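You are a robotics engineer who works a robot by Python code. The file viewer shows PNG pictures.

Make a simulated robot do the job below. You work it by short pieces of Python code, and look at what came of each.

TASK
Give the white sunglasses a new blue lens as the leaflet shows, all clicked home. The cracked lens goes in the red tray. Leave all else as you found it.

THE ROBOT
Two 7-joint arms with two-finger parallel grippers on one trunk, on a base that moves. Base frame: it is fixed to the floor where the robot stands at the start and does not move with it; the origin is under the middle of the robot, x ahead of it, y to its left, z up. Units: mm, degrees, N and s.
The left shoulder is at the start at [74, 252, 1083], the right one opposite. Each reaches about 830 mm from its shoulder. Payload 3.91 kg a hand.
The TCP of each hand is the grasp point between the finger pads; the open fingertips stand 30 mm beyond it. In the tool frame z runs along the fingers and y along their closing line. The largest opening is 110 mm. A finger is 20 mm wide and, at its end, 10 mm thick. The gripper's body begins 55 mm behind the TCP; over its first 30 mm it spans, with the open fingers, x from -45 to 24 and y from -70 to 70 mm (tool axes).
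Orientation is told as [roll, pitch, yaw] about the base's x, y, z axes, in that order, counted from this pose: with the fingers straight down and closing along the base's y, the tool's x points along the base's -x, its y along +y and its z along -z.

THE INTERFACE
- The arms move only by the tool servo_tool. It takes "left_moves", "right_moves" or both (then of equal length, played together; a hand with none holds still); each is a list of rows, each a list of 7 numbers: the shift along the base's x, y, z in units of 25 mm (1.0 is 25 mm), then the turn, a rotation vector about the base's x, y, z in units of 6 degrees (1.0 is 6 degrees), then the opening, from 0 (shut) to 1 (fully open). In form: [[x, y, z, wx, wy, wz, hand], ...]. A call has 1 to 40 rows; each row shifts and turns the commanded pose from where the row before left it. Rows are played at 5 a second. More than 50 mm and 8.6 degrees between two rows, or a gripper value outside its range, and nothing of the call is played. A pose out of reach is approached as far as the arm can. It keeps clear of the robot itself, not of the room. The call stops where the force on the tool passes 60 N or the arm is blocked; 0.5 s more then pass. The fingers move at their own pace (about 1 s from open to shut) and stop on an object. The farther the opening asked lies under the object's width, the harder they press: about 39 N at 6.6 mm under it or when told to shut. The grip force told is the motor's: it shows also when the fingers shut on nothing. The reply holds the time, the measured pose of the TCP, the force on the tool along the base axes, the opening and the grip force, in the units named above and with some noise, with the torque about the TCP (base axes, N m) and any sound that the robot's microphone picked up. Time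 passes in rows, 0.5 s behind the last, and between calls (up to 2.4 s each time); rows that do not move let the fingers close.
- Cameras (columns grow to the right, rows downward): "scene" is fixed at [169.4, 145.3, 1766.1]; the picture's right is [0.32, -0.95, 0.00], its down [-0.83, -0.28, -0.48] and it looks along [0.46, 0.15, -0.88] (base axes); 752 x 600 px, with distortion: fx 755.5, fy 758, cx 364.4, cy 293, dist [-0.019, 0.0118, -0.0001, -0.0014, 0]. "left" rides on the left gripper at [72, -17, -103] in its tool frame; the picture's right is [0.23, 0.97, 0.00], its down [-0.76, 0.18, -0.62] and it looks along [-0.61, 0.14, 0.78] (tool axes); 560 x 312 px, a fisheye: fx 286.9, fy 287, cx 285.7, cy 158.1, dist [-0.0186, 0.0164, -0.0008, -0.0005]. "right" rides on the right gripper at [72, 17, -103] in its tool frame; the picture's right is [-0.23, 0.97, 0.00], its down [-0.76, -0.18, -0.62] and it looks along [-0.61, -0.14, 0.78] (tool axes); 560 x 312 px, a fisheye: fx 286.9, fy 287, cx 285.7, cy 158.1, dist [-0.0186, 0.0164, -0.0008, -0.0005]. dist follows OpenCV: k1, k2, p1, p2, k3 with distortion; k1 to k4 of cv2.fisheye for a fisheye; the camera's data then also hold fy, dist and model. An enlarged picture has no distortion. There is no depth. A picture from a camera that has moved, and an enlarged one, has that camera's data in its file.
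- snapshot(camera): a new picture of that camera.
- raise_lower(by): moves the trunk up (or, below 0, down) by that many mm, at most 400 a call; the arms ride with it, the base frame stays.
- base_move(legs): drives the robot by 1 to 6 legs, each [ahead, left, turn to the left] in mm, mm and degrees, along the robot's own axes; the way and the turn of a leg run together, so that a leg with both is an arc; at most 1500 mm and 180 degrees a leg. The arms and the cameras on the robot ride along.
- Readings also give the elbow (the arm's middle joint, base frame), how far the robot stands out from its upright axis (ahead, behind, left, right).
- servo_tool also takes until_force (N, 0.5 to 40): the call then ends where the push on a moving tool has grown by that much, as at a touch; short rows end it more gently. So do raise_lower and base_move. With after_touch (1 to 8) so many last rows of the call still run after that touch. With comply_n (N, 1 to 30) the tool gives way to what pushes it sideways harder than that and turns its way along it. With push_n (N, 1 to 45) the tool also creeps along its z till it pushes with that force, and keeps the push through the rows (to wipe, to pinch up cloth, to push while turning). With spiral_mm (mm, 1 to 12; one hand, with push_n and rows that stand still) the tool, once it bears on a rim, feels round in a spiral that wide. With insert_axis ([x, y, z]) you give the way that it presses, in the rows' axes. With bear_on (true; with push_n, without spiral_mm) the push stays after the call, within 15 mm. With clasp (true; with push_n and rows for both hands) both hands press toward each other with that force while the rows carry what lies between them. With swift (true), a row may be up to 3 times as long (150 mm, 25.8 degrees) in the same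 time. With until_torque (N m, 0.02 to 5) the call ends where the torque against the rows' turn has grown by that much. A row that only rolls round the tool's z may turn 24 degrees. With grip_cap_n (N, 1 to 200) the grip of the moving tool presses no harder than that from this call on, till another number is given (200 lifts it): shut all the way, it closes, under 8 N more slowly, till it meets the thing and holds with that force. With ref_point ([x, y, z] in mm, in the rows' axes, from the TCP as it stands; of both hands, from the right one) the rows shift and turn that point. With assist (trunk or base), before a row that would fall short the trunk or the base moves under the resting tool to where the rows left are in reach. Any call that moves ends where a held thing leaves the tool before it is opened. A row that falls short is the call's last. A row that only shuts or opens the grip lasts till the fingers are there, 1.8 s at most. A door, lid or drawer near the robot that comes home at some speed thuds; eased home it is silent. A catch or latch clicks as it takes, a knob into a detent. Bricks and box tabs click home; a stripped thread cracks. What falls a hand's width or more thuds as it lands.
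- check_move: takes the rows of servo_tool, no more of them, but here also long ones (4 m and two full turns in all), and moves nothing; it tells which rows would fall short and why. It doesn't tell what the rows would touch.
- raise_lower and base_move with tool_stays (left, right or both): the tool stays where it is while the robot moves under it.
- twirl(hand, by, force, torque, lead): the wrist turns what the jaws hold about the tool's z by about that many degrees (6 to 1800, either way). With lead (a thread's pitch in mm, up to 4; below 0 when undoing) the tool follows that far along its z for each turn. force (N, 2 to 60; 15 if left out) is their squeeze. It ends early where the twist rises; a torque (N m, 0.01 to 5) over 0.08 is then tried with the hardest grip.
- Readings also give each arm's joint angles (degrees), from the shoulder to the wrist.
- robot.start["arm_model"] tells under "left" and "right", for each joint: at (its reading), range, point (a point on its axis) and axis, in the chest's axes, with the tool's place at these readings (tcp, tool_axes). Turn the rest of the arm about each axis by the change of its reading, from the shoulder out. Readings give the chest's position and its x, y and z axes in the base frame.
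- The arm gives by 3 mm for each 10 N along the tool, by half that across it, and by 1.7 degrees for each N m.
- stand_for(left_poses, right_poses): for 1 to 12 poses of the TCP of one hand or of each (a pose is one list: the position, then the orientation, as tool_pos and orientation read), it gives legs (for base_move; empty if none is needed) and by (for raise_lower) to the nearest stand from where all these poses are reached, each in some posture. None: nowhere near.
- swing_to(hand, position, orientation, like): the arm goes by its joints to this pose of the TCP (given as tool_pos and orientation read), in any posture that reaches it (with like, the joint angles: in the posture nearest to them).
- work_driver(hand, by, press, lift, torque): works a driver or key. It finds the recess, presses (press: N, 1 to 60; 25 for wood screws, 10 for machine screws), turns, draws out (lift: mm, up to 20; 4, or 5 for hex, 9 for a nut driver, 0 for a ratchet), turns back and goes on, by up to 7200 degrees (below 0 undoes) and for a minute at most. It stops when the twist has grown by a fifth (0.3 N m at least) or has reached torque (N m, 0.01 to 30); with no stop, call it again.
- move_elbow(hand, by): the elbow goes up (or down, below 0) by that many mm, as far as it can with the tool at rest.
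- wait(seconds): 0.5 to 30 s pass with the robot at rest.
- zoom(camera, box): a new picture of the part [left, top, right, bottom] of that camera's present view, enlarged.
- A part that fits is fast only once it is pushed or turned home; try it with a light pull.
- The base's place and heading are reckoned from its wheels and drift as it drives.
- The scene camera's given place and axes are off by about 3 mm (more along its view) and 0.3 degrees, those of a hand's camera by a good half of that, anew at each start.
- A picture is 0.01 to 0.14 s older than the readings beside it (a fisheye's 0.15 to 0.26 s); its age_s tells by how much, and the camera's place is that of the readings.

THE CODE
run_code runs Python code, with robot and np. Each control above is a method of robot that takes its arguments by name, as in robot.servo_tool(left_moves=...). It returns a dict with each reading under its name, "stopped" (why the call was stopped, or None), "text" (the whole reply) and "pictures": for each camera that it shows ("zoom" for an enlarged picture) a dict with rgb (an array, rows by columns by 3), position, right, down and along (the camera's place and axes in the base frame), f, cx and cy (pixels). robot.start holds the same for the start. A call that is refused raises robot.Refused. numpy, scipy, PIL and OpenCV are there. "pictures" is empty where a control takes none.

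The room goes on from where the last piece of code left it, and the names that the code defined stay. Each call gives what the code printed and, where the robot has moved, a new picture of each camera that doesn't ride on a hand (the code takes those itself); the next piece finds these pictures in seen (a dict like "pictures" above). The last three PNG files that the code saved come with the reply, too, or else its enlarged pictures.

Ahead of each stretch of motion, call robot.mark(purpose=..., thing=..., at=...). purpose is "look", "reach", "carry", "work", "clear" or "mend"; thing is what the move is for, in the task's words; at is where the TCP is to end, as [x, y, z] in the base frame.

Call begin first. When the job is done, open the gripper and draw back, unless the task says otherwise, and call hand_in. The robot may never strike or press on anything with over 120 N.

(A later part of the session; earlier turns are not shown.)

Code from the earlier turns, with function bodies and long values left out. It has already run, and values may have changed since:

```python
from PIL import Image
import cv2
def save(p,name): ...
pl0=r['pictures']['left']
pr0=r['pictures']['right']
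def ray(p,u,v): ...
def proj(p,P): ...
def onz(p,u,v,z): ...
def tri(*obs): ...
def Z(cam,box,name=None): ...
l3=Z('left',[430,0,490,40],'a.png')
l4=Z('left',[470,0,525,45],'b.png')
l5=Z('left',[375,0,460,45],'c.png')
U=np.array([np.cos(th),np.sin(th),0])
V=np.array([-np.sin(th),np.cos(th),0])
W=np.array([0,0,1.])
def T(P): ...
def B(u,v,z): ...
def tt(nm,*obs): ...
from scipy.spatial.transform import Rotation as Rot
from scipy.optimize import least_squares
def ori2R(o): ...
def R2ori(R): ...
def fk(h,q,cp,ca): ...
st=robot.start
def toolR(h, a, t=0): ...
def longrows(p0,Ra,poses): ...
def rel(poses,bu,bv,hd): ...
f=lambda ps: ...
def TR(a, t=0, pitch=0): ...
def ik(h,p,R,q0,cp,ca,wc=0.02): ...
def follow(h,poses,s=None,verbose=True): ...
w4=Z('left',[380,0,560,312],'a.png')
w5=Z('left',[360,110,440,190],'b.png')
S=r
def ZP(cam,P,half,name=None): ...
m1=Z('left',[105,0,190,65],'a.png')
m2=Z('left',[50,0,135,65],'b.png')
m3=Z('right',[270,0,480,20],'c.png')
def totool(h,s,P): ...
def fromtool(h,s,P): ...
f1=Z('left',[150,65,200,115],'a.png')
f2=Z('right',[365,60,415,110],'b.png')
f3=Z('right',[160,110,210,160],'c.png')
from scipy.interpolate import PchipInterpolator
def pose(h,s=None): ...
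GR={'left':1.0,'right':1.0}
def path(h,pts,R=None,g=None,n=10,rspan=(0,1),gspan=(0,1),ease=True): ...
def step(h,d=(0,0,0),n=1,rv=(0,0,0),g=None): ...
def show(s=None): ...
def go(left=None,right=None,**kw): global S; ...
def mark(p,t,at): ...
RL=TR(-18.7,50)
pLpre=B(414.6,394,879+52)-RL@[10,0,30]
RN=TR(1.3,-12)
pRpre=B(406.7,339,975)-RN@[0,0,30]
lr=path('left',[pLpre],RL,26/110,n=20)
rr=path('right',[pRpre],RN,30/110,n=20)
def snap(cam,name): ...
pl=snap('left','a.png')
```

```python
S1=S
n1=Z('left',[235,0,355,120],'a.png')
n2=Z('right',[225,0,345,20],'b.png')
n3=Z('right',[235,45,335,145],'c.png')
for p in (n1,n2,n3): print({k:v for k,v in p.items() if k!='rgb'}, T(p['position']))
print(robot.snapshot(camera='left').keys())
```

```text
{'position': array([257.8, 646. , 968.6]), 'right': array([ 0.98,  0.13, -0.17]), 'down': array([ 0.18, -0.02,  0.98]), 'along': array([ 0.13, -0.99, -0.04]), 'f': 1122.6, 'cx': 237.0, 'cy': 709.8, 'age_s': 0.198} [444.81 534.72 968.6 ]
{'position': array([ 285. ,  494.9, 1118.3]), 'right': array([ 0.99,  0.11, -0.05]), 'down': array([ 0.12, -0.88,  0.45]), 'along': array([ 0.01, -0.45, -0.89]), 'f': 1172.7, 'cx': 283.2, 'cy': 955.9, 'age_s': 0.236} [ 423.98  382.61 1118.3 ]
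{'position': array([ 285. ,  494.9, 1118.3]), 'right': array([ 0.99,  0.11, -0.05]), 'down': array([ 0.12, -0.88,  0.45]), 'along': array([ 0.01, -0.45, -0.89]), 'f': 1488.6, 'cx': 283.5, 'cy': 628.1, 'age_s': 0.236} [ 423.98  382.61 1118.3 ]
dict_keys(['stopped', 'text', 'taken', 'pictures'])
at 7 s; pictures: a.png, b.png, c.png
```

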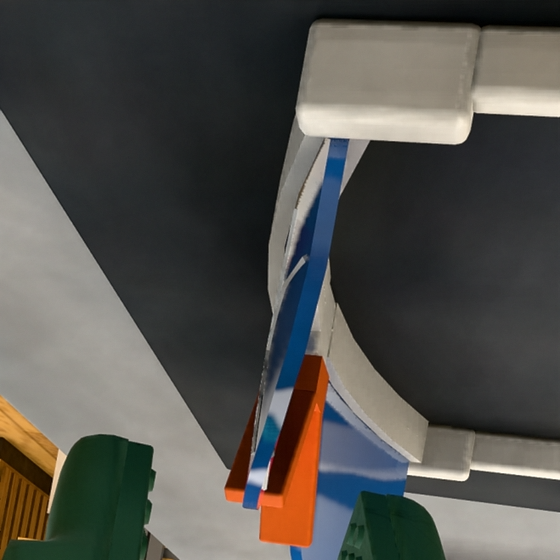

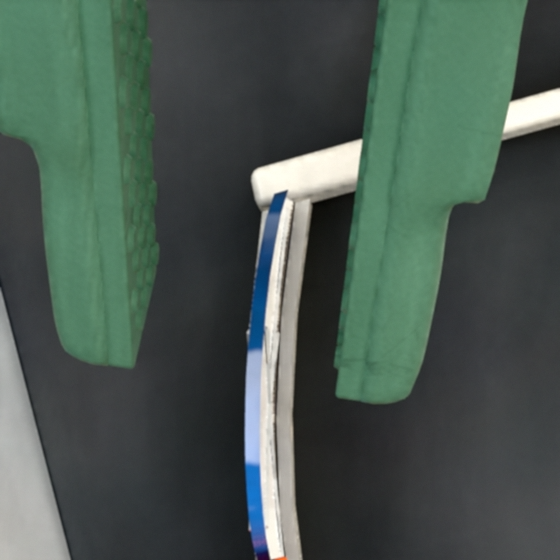

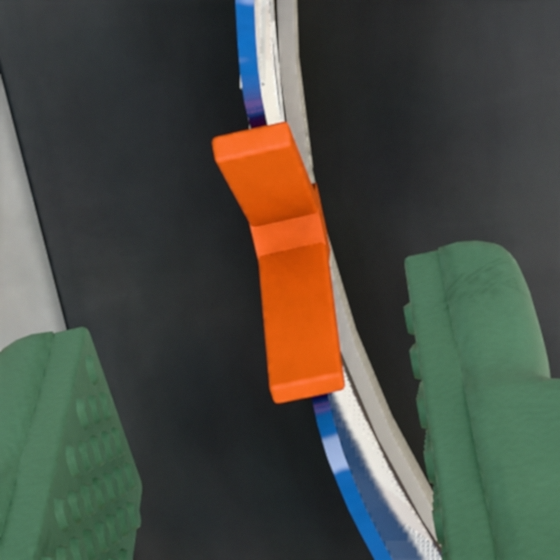

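```python
def camax(p): return np.stack([p['right'],p['down'],p['along']],1)
CT={}
for h,prs in [('left',[(st,pl0),(S1,n1)]),('right',[(st,pr0),(S1,n3)])]:
    ps=[totool(h,s,p['position']) for s,p in prs]; Rs=[ori2R(s[h+'_orientation']).T@camax(p) for s,p in prs]
    CT[h]=(np.mean(ps,0),Rot.from_matrix(np.array(Rs)).mean().as_matrix()); print(ps,np.round(CT[h][1],4).tolist())
def intool(h,p,x=np.zeros(6)):
    q=dict(p);R=Rot.from_rotvec(x[3:6],degrees=True).as_matrix()@CT[h][1]
    q['position']=CT[h][0]+x[:3];q['right'],q['down'],q['along']=R.T;return q
obs={'left':[(w5,(1,55.1),(177,102)),(w5,(-1,55.1),(90,267)),(f1,(1,-55.1),(382,207)),(f1,(-1,-55.1),(382,463)),(n1,(1,-13.05),(154,446)),(n1,(1,13.05),(360,491))],
 'right':[(f2,(1,55.1),(217,215)),(f2,(-1,55.1),(217,475)),(f3,(1,-55.1),(264,152)),(f3,(-1,-55.1),(375,360)),(n3,(1,15.15),(404,257)),(n3,(1,-15.15),(87,327)),(n3,(-1,-15.15),(142,487))]}
CAL={}
for h in obs:
    def res(x):
        e=[(proj(intool(h,p,x),[sx*(10+x[6]),y+np.sign(y)*x[7],30])[0]-uv)/2.0 for p,(sx,y),uv in obs[h]]
        return np.r_[np.concatenate(e),x[:3]/1.5,x[3:6]/0.17,x[6]/0.5,x[7]/0.3]
    s=least_squares(res,np.zeros(8));CAL[h]=s.x;print(h,s.x,s.fun[:-8]*2)
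def fix(h,p):
    Rt=camax(p)@CT[h][1].T;x=CAL[h];q=dict(p)
    R=Rt@Rot.from_rotvec(x[3:6],degrees=True).as_matrix()@CT[h][1]
    q['position']=p['position']+Rt@x[:3];q['right'],q['down'],q['along']=R.T;return q
FL=lambda p:fix('left',p); FR=lambda p:fix('right',p)
print('L fingertips in n2',proj(FR(n2),fromtool('left',S1,[[-10,-13,30],[-10,13,30],[10,-13,30]])))
tt('nose L tip back outer',(FL(n1),281,506),(FR(n3),287,123))
tt('nose L tip front outer',(FL(n1),225,500),(FR(n3),212,139))
tt('nose R tip back',(FL(n1),311,547),(FR(n3),342,371))
tt('nose R tip front',(FL(n1),260,541),(FR(n3),270,387))
tt('hinge top front outer',(FL(n1),296,102),(FR(n2),250,169))
tt('hinge top front inner',(FL(n1),300,135),(FR(n2),258,209))
tt('L finger corner',(FL(n1),154,446),(FR(n2),155,275)); print(T(fromtool('left',S1,[10,-13,30])))
tt('nose L tip front outer',(FL(l3),456,138),(FL(m1),105,237),(FL(n1),225,500))
tt('nose L tip back outer',(FL(l3),427,217),(FL(m1),119,294),(FL(n1),281,506))
tt('hinge back top outer',(FL(m1),487,430),(FL(n1),470,115))
tt('hinge back bottom outer',(FL(m1),499,419),(FL(n1),479,23))
tt('mat far right',(FL(w4),22,267),(FL(pl),469,123.5))
```

```text
[array([  73.5,  -15.2, -100.8]), array([  72.85,  -16.2 , -105.29])] [[0.2268, -0.7609, -0.6079], [0.9739, 0.1772, 0.1416], [-0.0001, -0.6242, 0.7813]]
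[array([  73.27,   16.27, -103.66]), array([  71.51,   16.98, -102.4 ])] [[-0.2271, -0.7621, -0.6064], [0.9739, -0.1782, -0.1407], [-0.0008, -0.6225, 0.7826]]
left [ 0.31 -1.82  0.51 -0.    0.02  0.19 -0.29  0.44] [-0.03  0.79 -0.49  0.22 -0.68 -1.02  0.49 -0.15  1.7   1.45 -1.   -0.78]
right [-0.53  1.71 -0.7  -0.01 -0.02 -0.02 -0.31  0.64] [-0.55  0.7   0.48 -0.88 -1.46 -0.81  0.23  0.87 -0.85  1.16  1.29 -0.78
  1.89 -0.15]
L fingertips in n2 [[130.89 382.43]
 [322.77 409.26]
 [154.55 279.63]]
nose L tip back outer [410.97 356.85 927.02] [0.61, 0.61]
nose L tip front outer [401.52 356.87 927.21] [0.55, 0.55]
nose R tip back [411.91 324.41 926.65] [0.41, 0.41]
nose R tip front [401.97 324.12 926.76] [0.5, 0.5]
hinge top front outer [414.91 412.38 893.23] [0.68, 0.68]
hinge top front inner [414.9  406.73 893.81] [0.82, 0.82]
L finger corner [400.94 398.08 930.87] [0.67, 0.67]
[401.21 397.47 929.53]
nose L tip front outer [400.59 354.49 924.41] [1.84, 2.24, 2.24]
nose L tip back outer [410.28 354.78 924.36] [1.81, 2.18, 2.16]
hinge back top outer [433.04 413.71 893.51] [1.28, 1.28]
hinge back bottom outer [432.92 413.43 883.19] [0.59, 0.59]
mat far right [594.88 201.02 872.31] [5.48, 5.48]
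at 7 s; pictures: none, as the robot has not moved
```

```python
def camtool(h,p):
    Rt=camax(p)@CT[h][1].T; return p['position']-Rt@CT[h][0],Rt
pt,Rt=camtool('left',n1)
C=np.array([[-9.7,-13.4,30],[-9.7,13.4,30],[9.7,-13.4,30]])
print(proj(FR(n2),C@Rt.T+pt), T(pt), T(np.array(S1['left_tool_pos'])),R2ori(Rt))
pt,Rt=camtool('right',n2);print(T(pt), T(np.array(S1['right_tool_pos'])),R2ori(Rt))
def G(g,a,b,h):
    # g=(u,v,z,yaw): a backwards, b to the left, h up
    c,s=np.cos(np.radians(g[3])),np.sin(np.radians(g[3]))
    return B(g[0]+a*c-b*s,g[1]+a*s+b*c,g[2]+h)
def arc(g,off,h,b0=-66,b1=66,Rr=150,n=30):
    return np.array([G(g,Rr-(Rr-off)*np.cos(t),(Rr-off)*np.sin(t),h) for t in np.linspace(np.arcsin(b0/Rr),np.arcsin(b1/Rr),n)])
def overlay(p,lines,name,sc=2):
    im=cv2.resize(p['rgb'],None,fx=sc,fy=sc,interpolation=cv2.INTER_CUBIC)
    for L,col in lines:
        uv=(proj(p,L)+.5)*sc-.5
        cv2.polylines(im,[np.round(uv*16).astype(np.int32)],False,col,1,cv2.LINE_AA,4)
    Image.fromarray(im).save(name)
g0=(406.6,340.5,882.5,1.3)
def model(g): return [(arc(g,-3,8),(255,0,0)),(arc(g,3,8),(255,0,0)),(arc(g,-3,0),(255,255,0)),(arc(g,3,0),(255,255,0)),(arc(g,0,46,20,45),(0,255,0))]
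overlay(FL(n1),model(g0),'a.png');overlay(FR(n2),model(g0),'b.png');overlay(FL(m1),model(g0),'c.png')
```

```text
[[124.18 367.39]
 [324.53 395.26]
 [147.68 266.91]] [418.96 410.46 958.1 ] [418.85 408.88 956.5 ] [ -0.01 -49.86 -90.85]
[ 408.08  332.78 1002.57] [ 407.85  333.6  1003.3 ] [ -0.1   11.93 -70.95]
at 7 s; pictures: a.png, b.png, c.png
```

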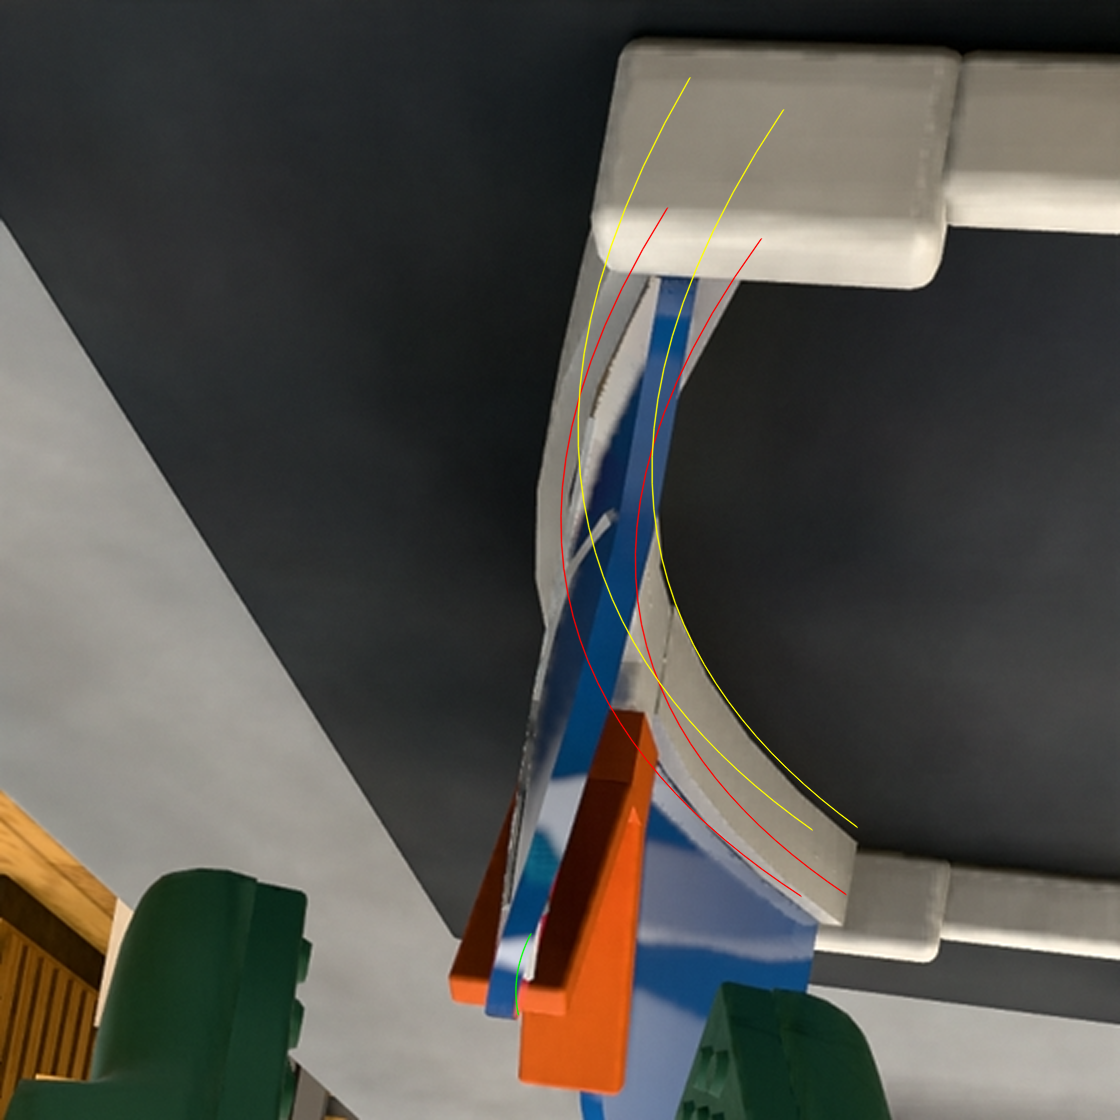

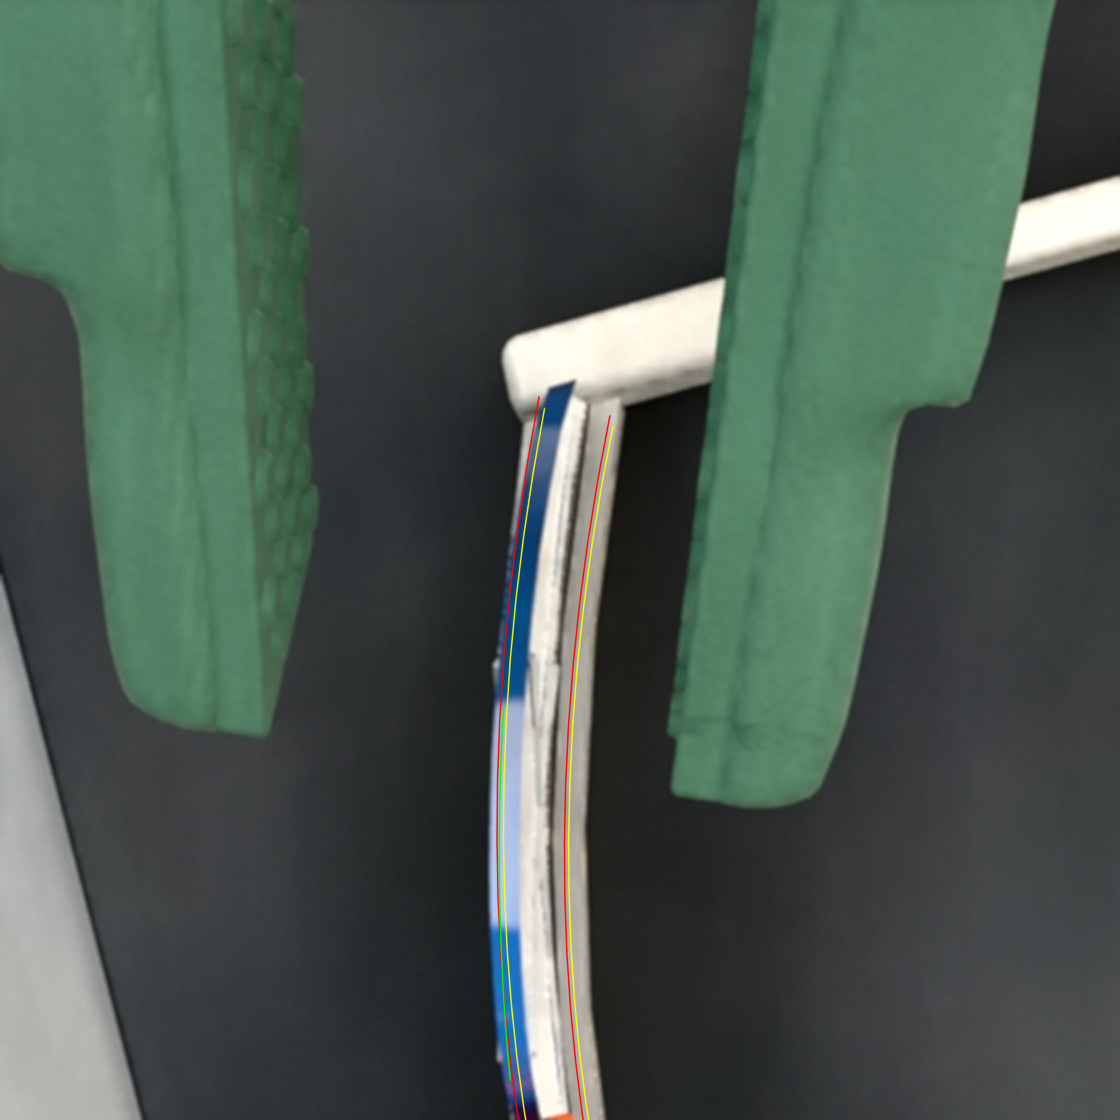

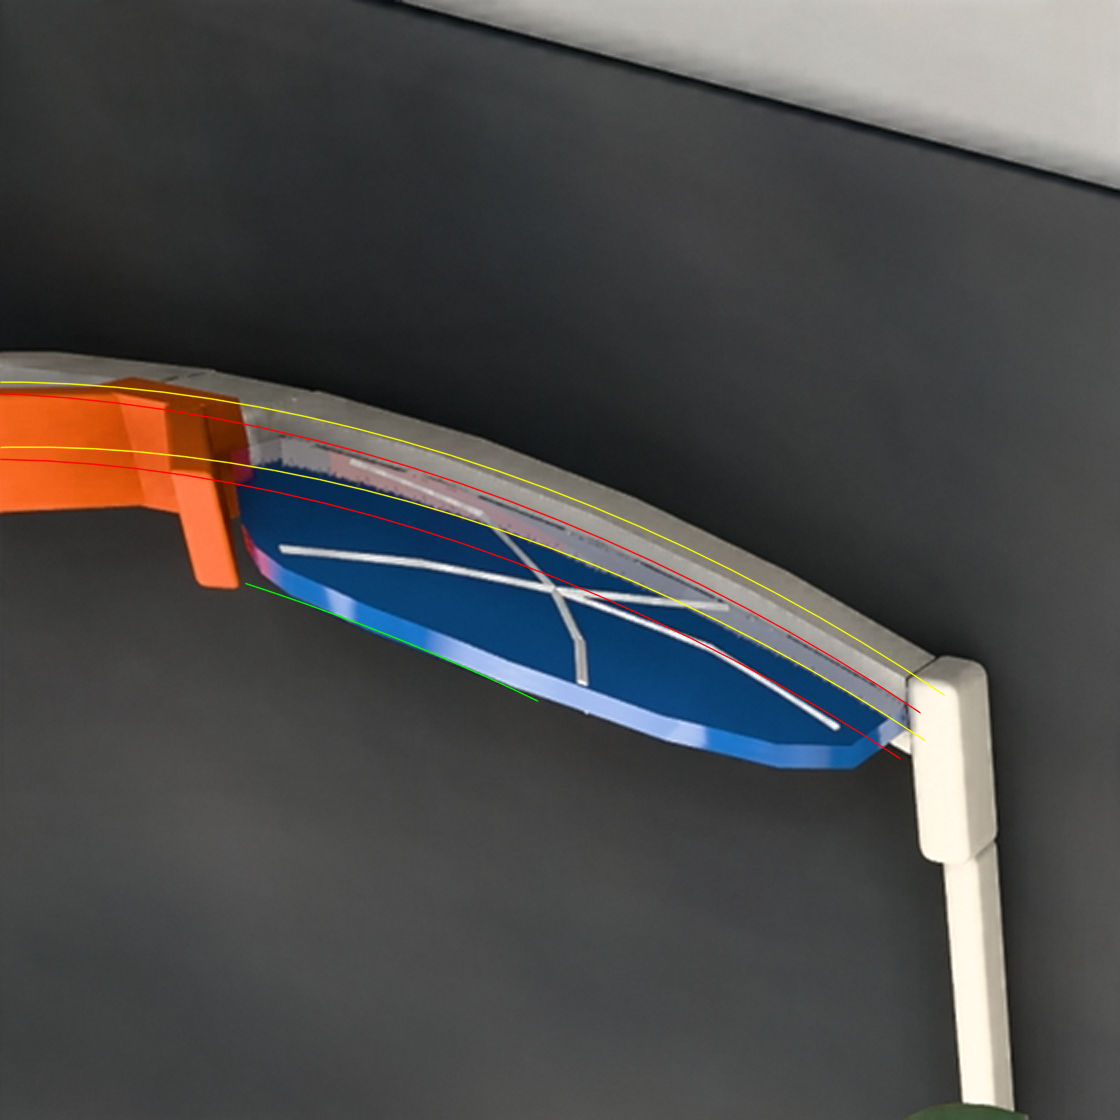

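```python
def onv(p,u,v,vv):
    o,d=ray(p,u,v); return o+d*(vv-o@V)/(d@V)
print('nose base bottom',T(onv(FL(n1),322,356,345.6)))
print('nose base top',T(onv(FL(n1),317,391,345.6)))
print('block bottom',T(onv(FL(n1),330,292,345.6)))
print('lens top',T(onv(FL(n1),250,508,368)))
print('valley',T(onv(FL(n1),317,404,338.5)))
print('bar right end bottom/top',T(onv(FL(n1),428,422,275)),T(onv(FL(n1),421,462,275)))
print('R hinge bottom/top',T(onv(FL(n1),474,430,275)),T(onv(FL(n1),468,474,275)))
for uv in [(251,227),(320,213),(259,257),(326,243)]: print(T(onz(FR(n3),*uv,905)))
for uv in [(212,139),(287,123),(273,404),(344,389)]: print(T(onz(FR(n3),*uv,926)))
```

```text
nose base bottom [410.9  345.6  897.47]
nose base top [411.08 345.6  903.69]
block bottom [410.37 345.6  886.07]
lens top [407.68 368.   930.51]
valley [410.28 338.5  903.63]
bar right end bottom/top [426.28 275.   884.15] [426.22 275.   893.71]
R hinge bottom/top [437.02 275.   884.81] [437.32 275.   895.2 ]
[402.07 341.03 905.  ]
[412.06 341.04 905.  ]
[402.29 336.66 905.  ]
[412.09 336.76 905.  ]
[401.92 356.6  926.  ]
[411.5  356.62 926.  ]
[402.27 321.41 926.  ]
[412.08 321.66 926.  ]
at 7 s; pictures: none, as the robot has not moved
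```

```python
def cpose(h):
    return camtool(h,robot.snapshot(camera=h)['pictures'][h])
def pose(h,s=None): return cpose(h)
def tip(h,x=0):
    p,R=cpose(h); return T(p+R@[x,0,30])
RL=TR(-19.3,50); pL=B(413.8,391,886.5)-RL@[10,0,30]
RN=TR(0.9,-12); pN=B(407.1,339,903)-RN@[0,0,30]
mark('reach','white sunglasses frame and nose piece',pL)
go(path('left',[pL],RL,20/110,n=12),path('right',[pN],RN,24/110,n=12),until_force=5)
print(tip('left',10),tip('right'))
pl=snap('left','a.png')
n4=ZP('left',B(414,391,900),55,'b.png');pr=snap('right','c.png')
```

```text
left T [421.59 406.31 911.4 ] ori [-0.2, -49.9, -91.1] F [ 0.51 -0.38 -0.3 ] M [-0.03  0.02  0.01] w 20.0 g 0.1
right T [406.33 333.77 932.3 ] ori [0.0, 12.0, -70.8] F [-0.03 -0.41  0.1 ] M [ 0.01  0.01 -0.03] w 24.3 g 0.0
stopped None {"left joints allow a turn about the tool's z of": [100.0, -270.0], "right joints allow a turn about the tool's z of": [190.0, -180.0]}
[414.31 392.43 885.24] [407.98 338.16 903.19]
at 11 s; pictures: scene, a.png, b.png, c.png
```

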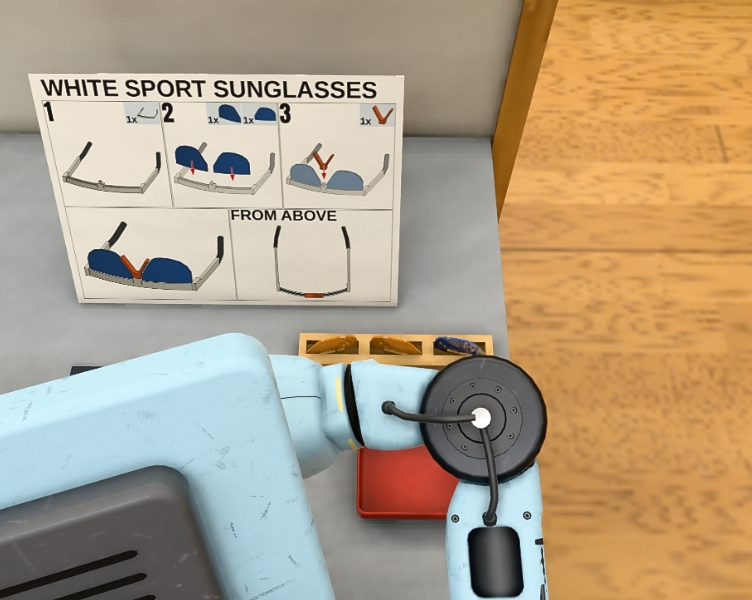

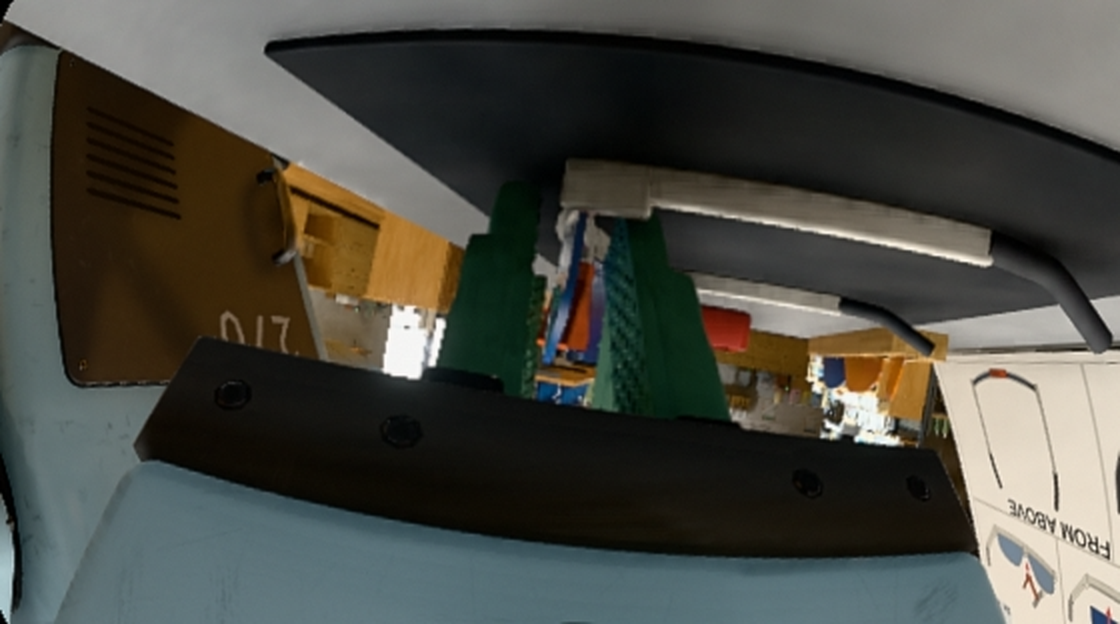

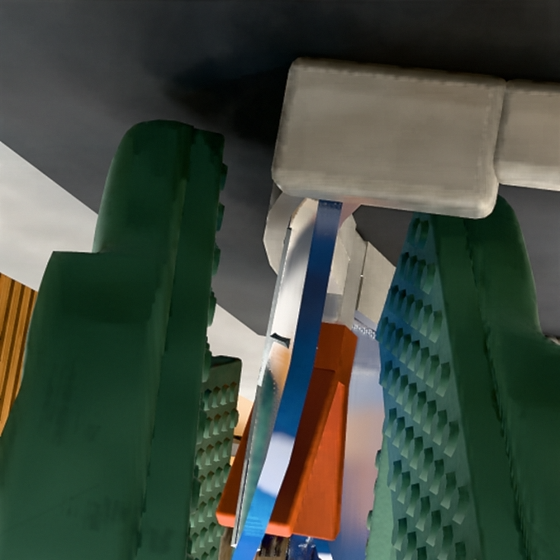

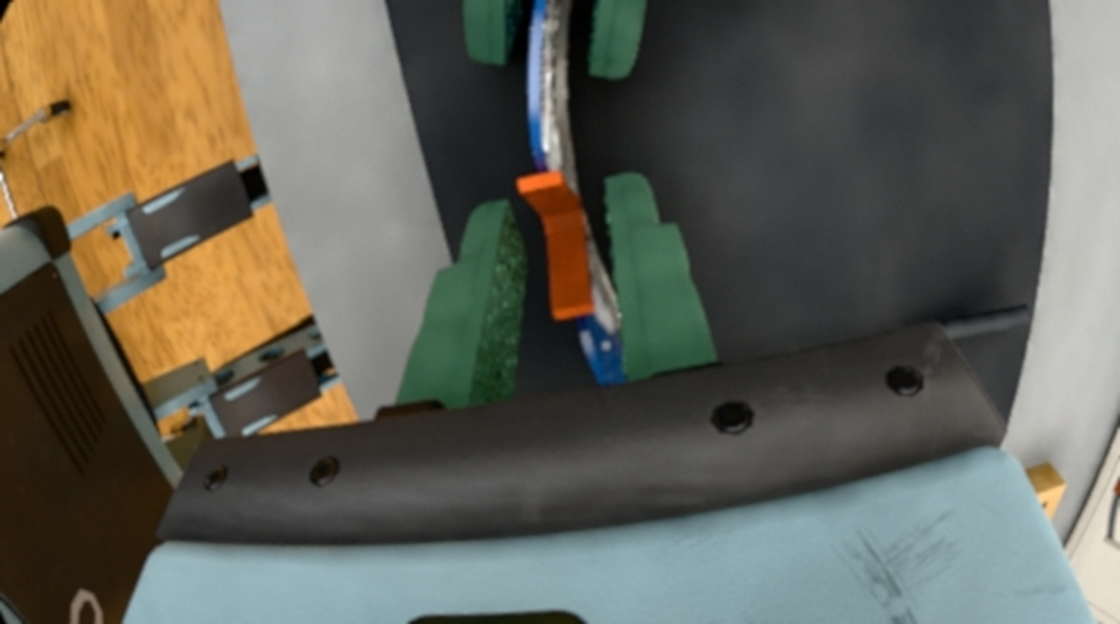

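```python
S2=S
for i in range(2): print(tip('left',10),tip('right'))
n5=Z('right',[235,70,335,170],'a.png')
n6=Z('right',[225,0,345,20],'b.png')
print('hinge back top/bottom outer',T(onv(FL(n4),496,196,413.3)),T(onv(FL(n4),505,77,413.3)),'front',T(onv(FL(n4),272,175,413)),T(onv(FL(n4),291,57,413)))
print('L corner',T(onv(FL(n4),224,134,395.8)))
print('nose base',T(onv(FL(n4),351,325,344.3)))
print('R finger',T(onv(FL(n4),229,357,348)))
```

```text
[414.31 392.43 885.24] [407.98 338.16 903.19]
[414.31 392.43 885.24] [407.98 338.16 903.19]
hinge back top/bottom outer [434.18 413.3  892.54] [433.22 413.3  882.12] front [414.19 413.   893.11] [414.02 413.   882.31]
L corner [404.03 395.8  885.33]
nose base [411.42 344.3  895.74]
R finger [396.1  348.   903.07]
at 11 s; pictures: a.png, b.png
```

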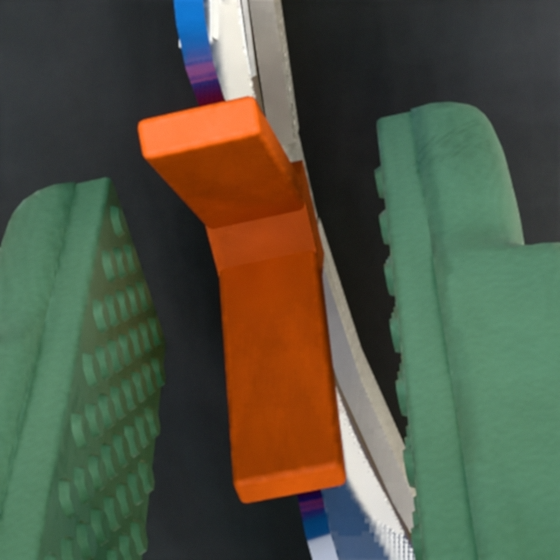

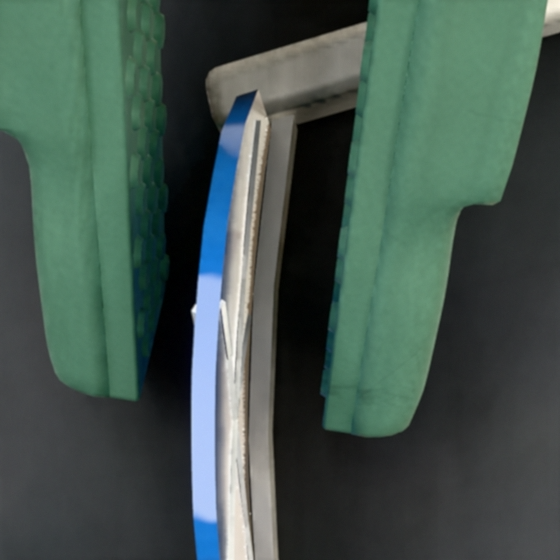

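```python
def loc(h,p,R,x0=0):
    # picture with its camera expressed relative to the fingertip centre (base axes), for tool orientation R
    q=intool(h,p,CAL[h]); q['position']=R@(q['position']-np.array([x0,0,30]))
    for k in ('right','down','along'): q[k]=R@q[k]
    return q
q=loc('right',n5,RN)
for uv in [(137,120),(254,96),(240,505),(346,485)]: print(T(onz(q,*uv,23.2)))
for uv in [(207,229),(308,208),(219,271),(317,251)]: print(T(onz(q,*uv,1)))
mark('work','hold the white sunglasses frame',pL)
go(step('left',B(-0.2,-0.6,-1.5),2,g=14/110)+step('left',n=5,g=0),grip_cap_n=28)
n7=ZP('left',B(414,391,900),55,'a.png');n8=Z('right',[235,70,335,170],'b.png');n9=Z('right',[225,0,345,20],'c.png')
```

```text
[-5.31 18.27 23.2 ]
[ 4.31 18.28 23.2 ]
[ -4.79 -17.09  23.2 ]
[  4.96 -16.88  23.2 ]
[-5.39  2.2   1.  ]
[4.7  2.34 1.  ]
[-5.2 -2.2  1. ]
[ 4.7  -2.05  1.  ]
left T [421.63 405.45 910.5 ] ori [-0.1, -50.3, -91.1] F [-0.29  0.73  0.  ] M [ 0.01 -0.    0.02] w 7.3 g 26.3
right T [406.45 333.84 932.5 ] ori [0.0, 12.0, -70.8] F [ 0.54 -0.28  0.2 ] M [0.01 0.04 0.01] w 24.3 g 0.2
stopped None {'left_mean force': [-0.2, 0.06, 0.07], 'right_mean force': [0.01, 0.04, -0.1], "left joints allow a turn about the tool's z of": [100.0, -270.0]}
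at 13 s; pictures: scene, a.png, b.png, c.png
```

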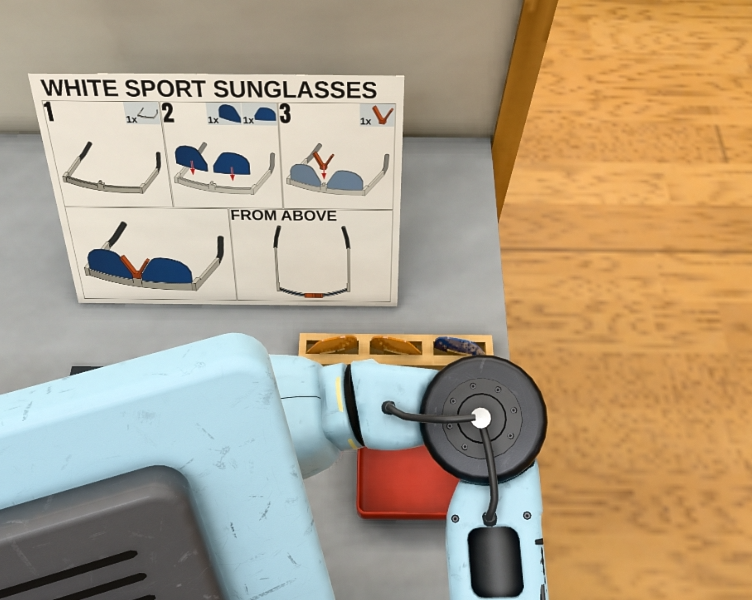

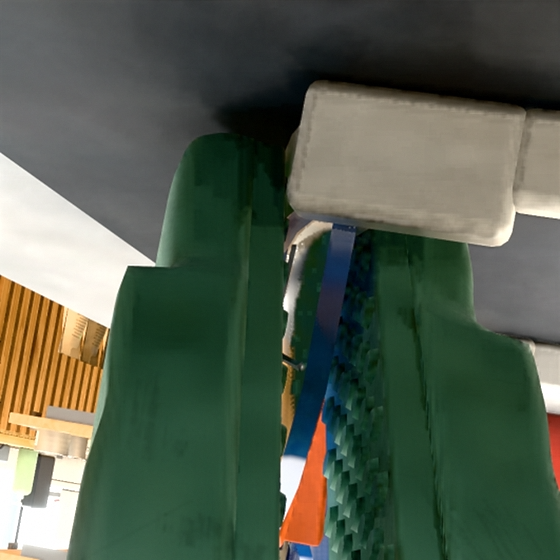

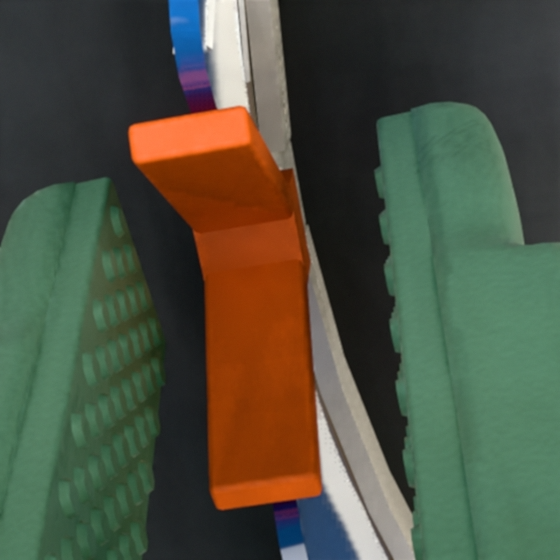

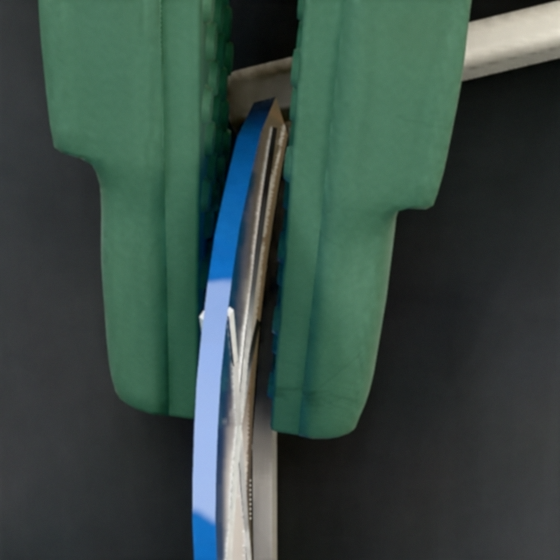

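```python
lL=TR(-19.3,0)[:,0]
go(step('left',-4.2*W-1.4*lL,4)+step('left',n=3),grip_cap_n=40)
n7=ZP('left',B(414,391,900),55,'a.png');n8=Z('right',[235,70,335,170],'b.png');n9=Z('right',[225,0,345,20],'c.png')
print(T(np.array(S['left_mean force'])))
```

```text
left T [421.72 405.42 910.2 ] ori [0.0, -50.5, -91.3] F [-0.46  2.78 11.4 ] M [0.02 0.11 0.  ] w 7.3 g 26.6
right T [405.95 333.9  932.6 ] ori [0.0, 12.0, -70.8] F [-0.54  0.6   0.4 ] M [-0.03 -0.01 -0.04] w 24.3 g 0.1
stopped None {'left_mean force': [-1.55, 2.3, 10.87], 'right_mean force': [-0.11, -0.01, -0.08], "left joints allow a turn about the tool's z of": [100.0, -270.0]}
[-0.76  2.67 10.87]
at 14 s; pictures: scene, a.png, b.png, c.png
```

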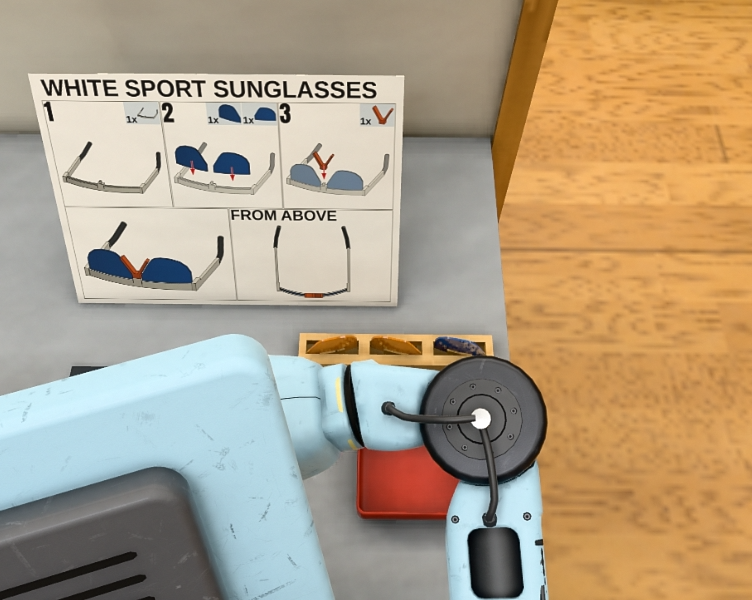

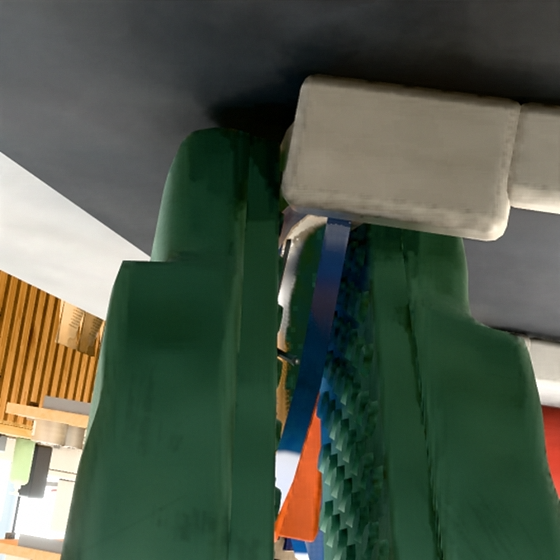

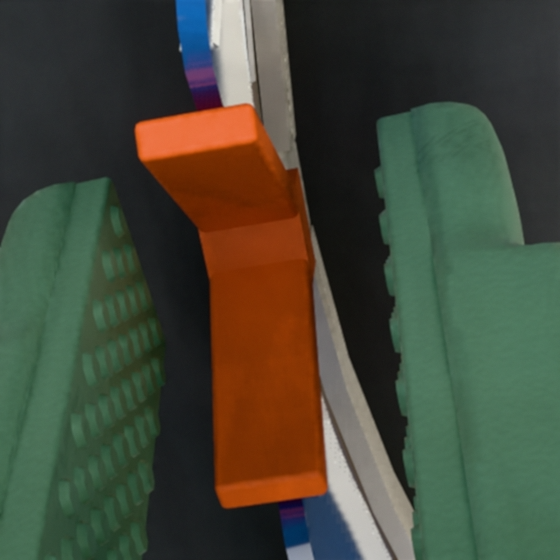

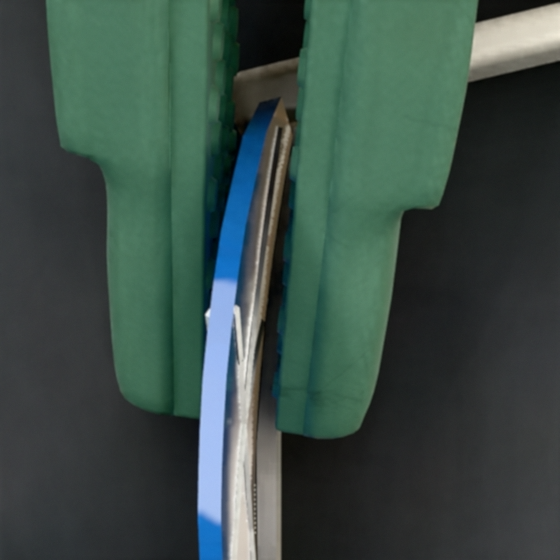

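```python
go(step('left',-3.8*W-0.3*lL-0.2*U,4)+step('left',n=3),grip_cap_n=200)
n7=ZP('left',B(414,391,900),55,'a.png');n8=Z('right',[235,70,335,170],'b.png');n9=Z('right',[225,0,345,20],'c.png')
print(T(np.array(S['left_mean force'])))
```

```text
left T [421.69 405.33 910.  ] ori [0.3, -50.7, -91.6] F [ 1.03  5.45 20.9 ] M [-0.16  0.13  0.  ] w 7.3 g 26.6
right T [406.72 332.7  933.5 ] ori [0.0, 12.0, -70.7] F [-0.38  0.12 -0.2 ] M [0.04 0.03 0.02] w 24.3 g 0.0
stopped None {'left_mean force': [-1.98, 5.61, 20.87], 'right_mean force': [0.36, 0.06, -0.06], "left joints allow a turn about the tool's z of": [100.0, -270.0]}
[-0.15  5.95 20.87]
at 16 s; pictures: scene, a.png, b.png, c.png
```

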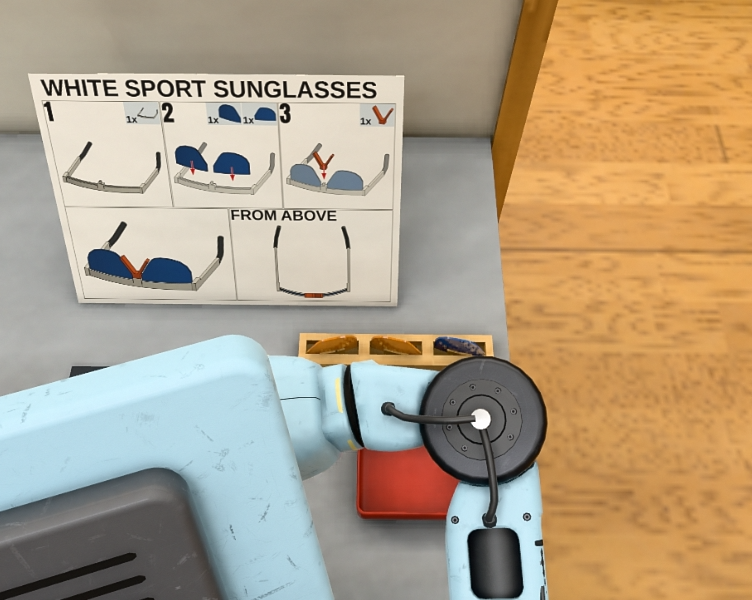

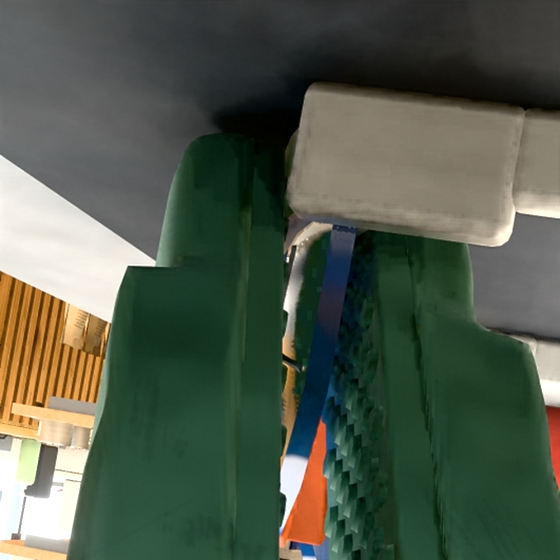

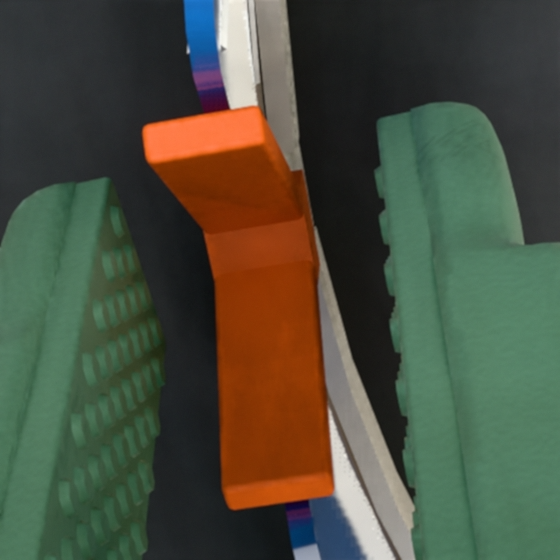

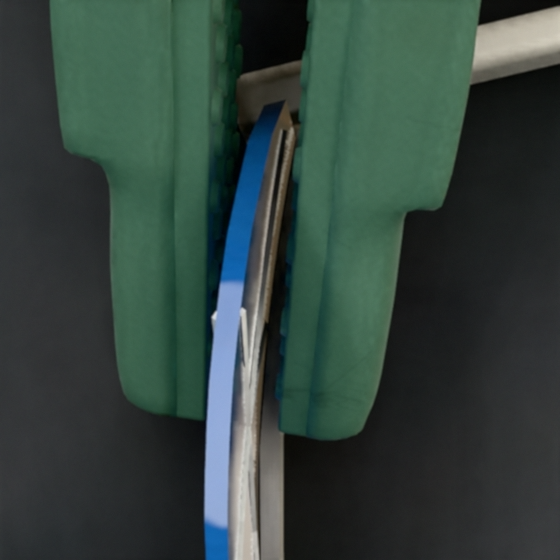

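```python
q=loc('right',n8,RN)
P=np.array([T(onz(q,*uv,23.2)) for uv in [(141,125),(261,106),(229,510),(334,494)]]);print(P,P.mean(0))
d=P[:2].mean(0)-P[2:].mean(0); yawN=np.degrees(np.arctan2(-d[0],d[1]));print(yawN)
c=P.mean(0)
RN2=TR(yawN,-12)
dd=B(c[0],c[1]-0.4,-0.8)-(RN2-RN)@[0,0,30]
print(T(dd))
mark('reach','orange nose piece',pN+dd)
go(step('left',1.1*lL,2)+step('left',n=6),step('right',dd,2,rv=(0,0,yawN-0.9),g=17/110)+step('right',n=6,g=0))
print(T(np.array(S['left_mean force'])),T(np.array(S['right_mean force'])))
S3=S
k1=ZP('left',B(414,391,900),55,'a.png');k2=Z('right',[235,70,335,170],'b.png');k3=Z('right',[225,0,345,20],'c.png');print(tip('right'))
```

```text
[[ -5.09  17.82  23.2 ]
 [  4.68  17.4   23.2 ]
 [ -5.88 -17.41  23.2 ]
 [  3.74 -17.56  23.2 ]] [-0.64  0.06 23.2 ]
-1.4154587780122878
[-0.89 -0.34 -0.8 ]
left T [419.7  404.71 909.7 ] ori [0.3, -50.9, -91.5] F [-0.99  1.16 19.9 ] M [-0.25  0.19 -0.08] w 7.3 g 26.1
right T [405.2  332.25 934.8 ] ori [0.4, 11.9, -73.0] F [0.12 1.33 0.  ] M [-0.03  0.02 -0.01] w 9.3 g 39.0
stopped None {'left_mean force': [-1.77, 1.42, 20.35], 'right_mean force': [0.3, 0.62, 0.03], "left joints allow a turn about the tool's z of": [100.0, -270.0], "right joints allow a turn about the tool's z of": [180.0, -180.0]}
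[-1.24  1.9  20.35] [0.48 0.5  0.03]
[406.55 338.86 903.98]
at 18 s; pictures: scene, a.png, b.png, c.png
```

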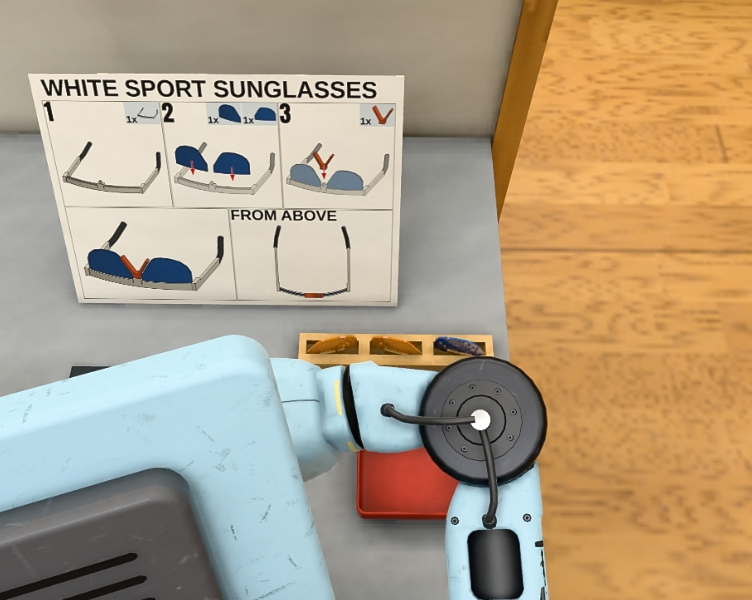

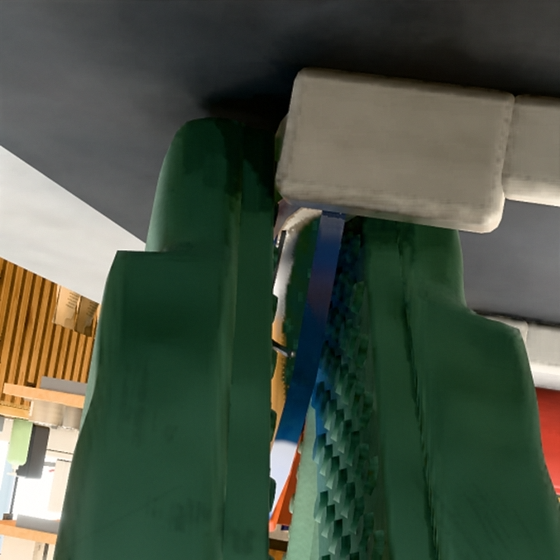

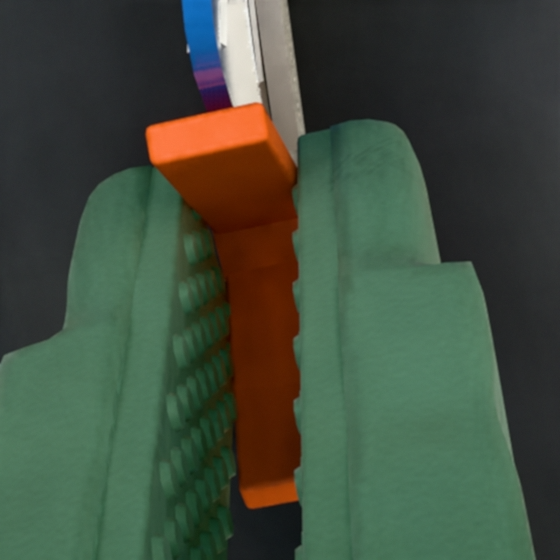

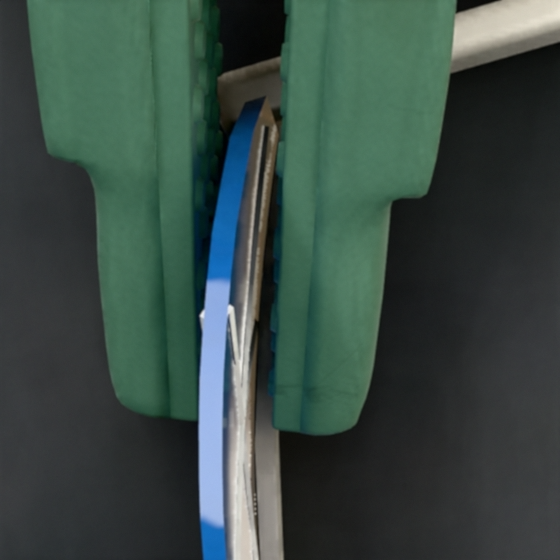

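```python
CMD={'right':[B(406.6,339.0,902.6)-RN2@[0,0,30],RN2.copy()],'left':list(cpose('left'))}
NOSE_HOME=[CMD['right'][0].copy(),RN2.copy()]
LOG=[]
def go(left=None,right=None,**kw):
    global S
    a={}
    if left: a['left_moves']=left
    if right: a['right_moves']=right
    S=robot.servo_tool(**a,**kw)
    for h,rows in (('left',left),('right',right)):
        if rows:
            GR[h]=rows[-1][6]
            for r in rows:
                CMD[h][0]=CMD[h][0]+25*np.array(r[:3]);CMD[h][1]=Rot.from_rotvec(6*np.array(r[3:6]),degrees=True).as_matrix()@CMD[h][1]
    show()
    for h in ('left','right'):
        if h+'_mean force' in S: print(h,'meanF(T)',T(np.array(S[h+'_mean force'])))
    print('R tip cmd',T(CMD['right'][0]+CMD['right'][1]@[0,0,30]),'cam',tip('right'),'read',T(fromtool('right',S,[0,0,30])),S['right_joint angles'])
    LOG.append((S,CMD['right'][0].copy()))
    return S
def pose(h,s=None): return CMD[h][0].copy(),CMD[h][1].copy()
print(S['right_joint angles'])
mark('work','pull the orange nose piece off',CMD['right'][0]+5*W)
go(right=step('right',5*W-0.4*V,5)+step('right',n=2))
k4=Z('left',[235,70,345,180],'a.png');k5=Z('right',[235,70,335,170],'b.png');k6=Z('right',[225,0,345,20],'c.png')
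```

```text
[140.8, 2.6, -102.0, 104.2, -74.9, 63.1, 8.3]
left T [419.7  404.71 909.6 ] ori [0.3, -50.9, -91.5] F [ 0.1  -0.03 20.2 ] M [-0.25  0.13 -0.04] w 7.3 g 26.5
right T [406.5  332.04 938.6 ] ori [0.4, 12.0, -73.1] F [-0.12 -0.38 -0.4 ] M [-0.03  0.01 -0.04] w 9.3 g 39.0
stopped None {'left_mean force': [-1.72, 0.66, 19.77], 'right_mean force': [0.09, -0.26, 0.11], "right joints allow a turn about the tool's z of": [180.0, -180.0], 'heard': 'pop'}
left meanF(T) [-1.43  1.16 19.77]
right meanF(T) [ 0.01 -0.28  0.11]
R tip cmd [406.6 338.6 907.6] cam [406.65 337.81 909.37] read [406.83 338.27 909.26] [141.1, 2.9, -101.5, 104.1, -74.4, 63.7, 8.0]
at 20 s; pictures: scene, a.png, b.png, c.png
```

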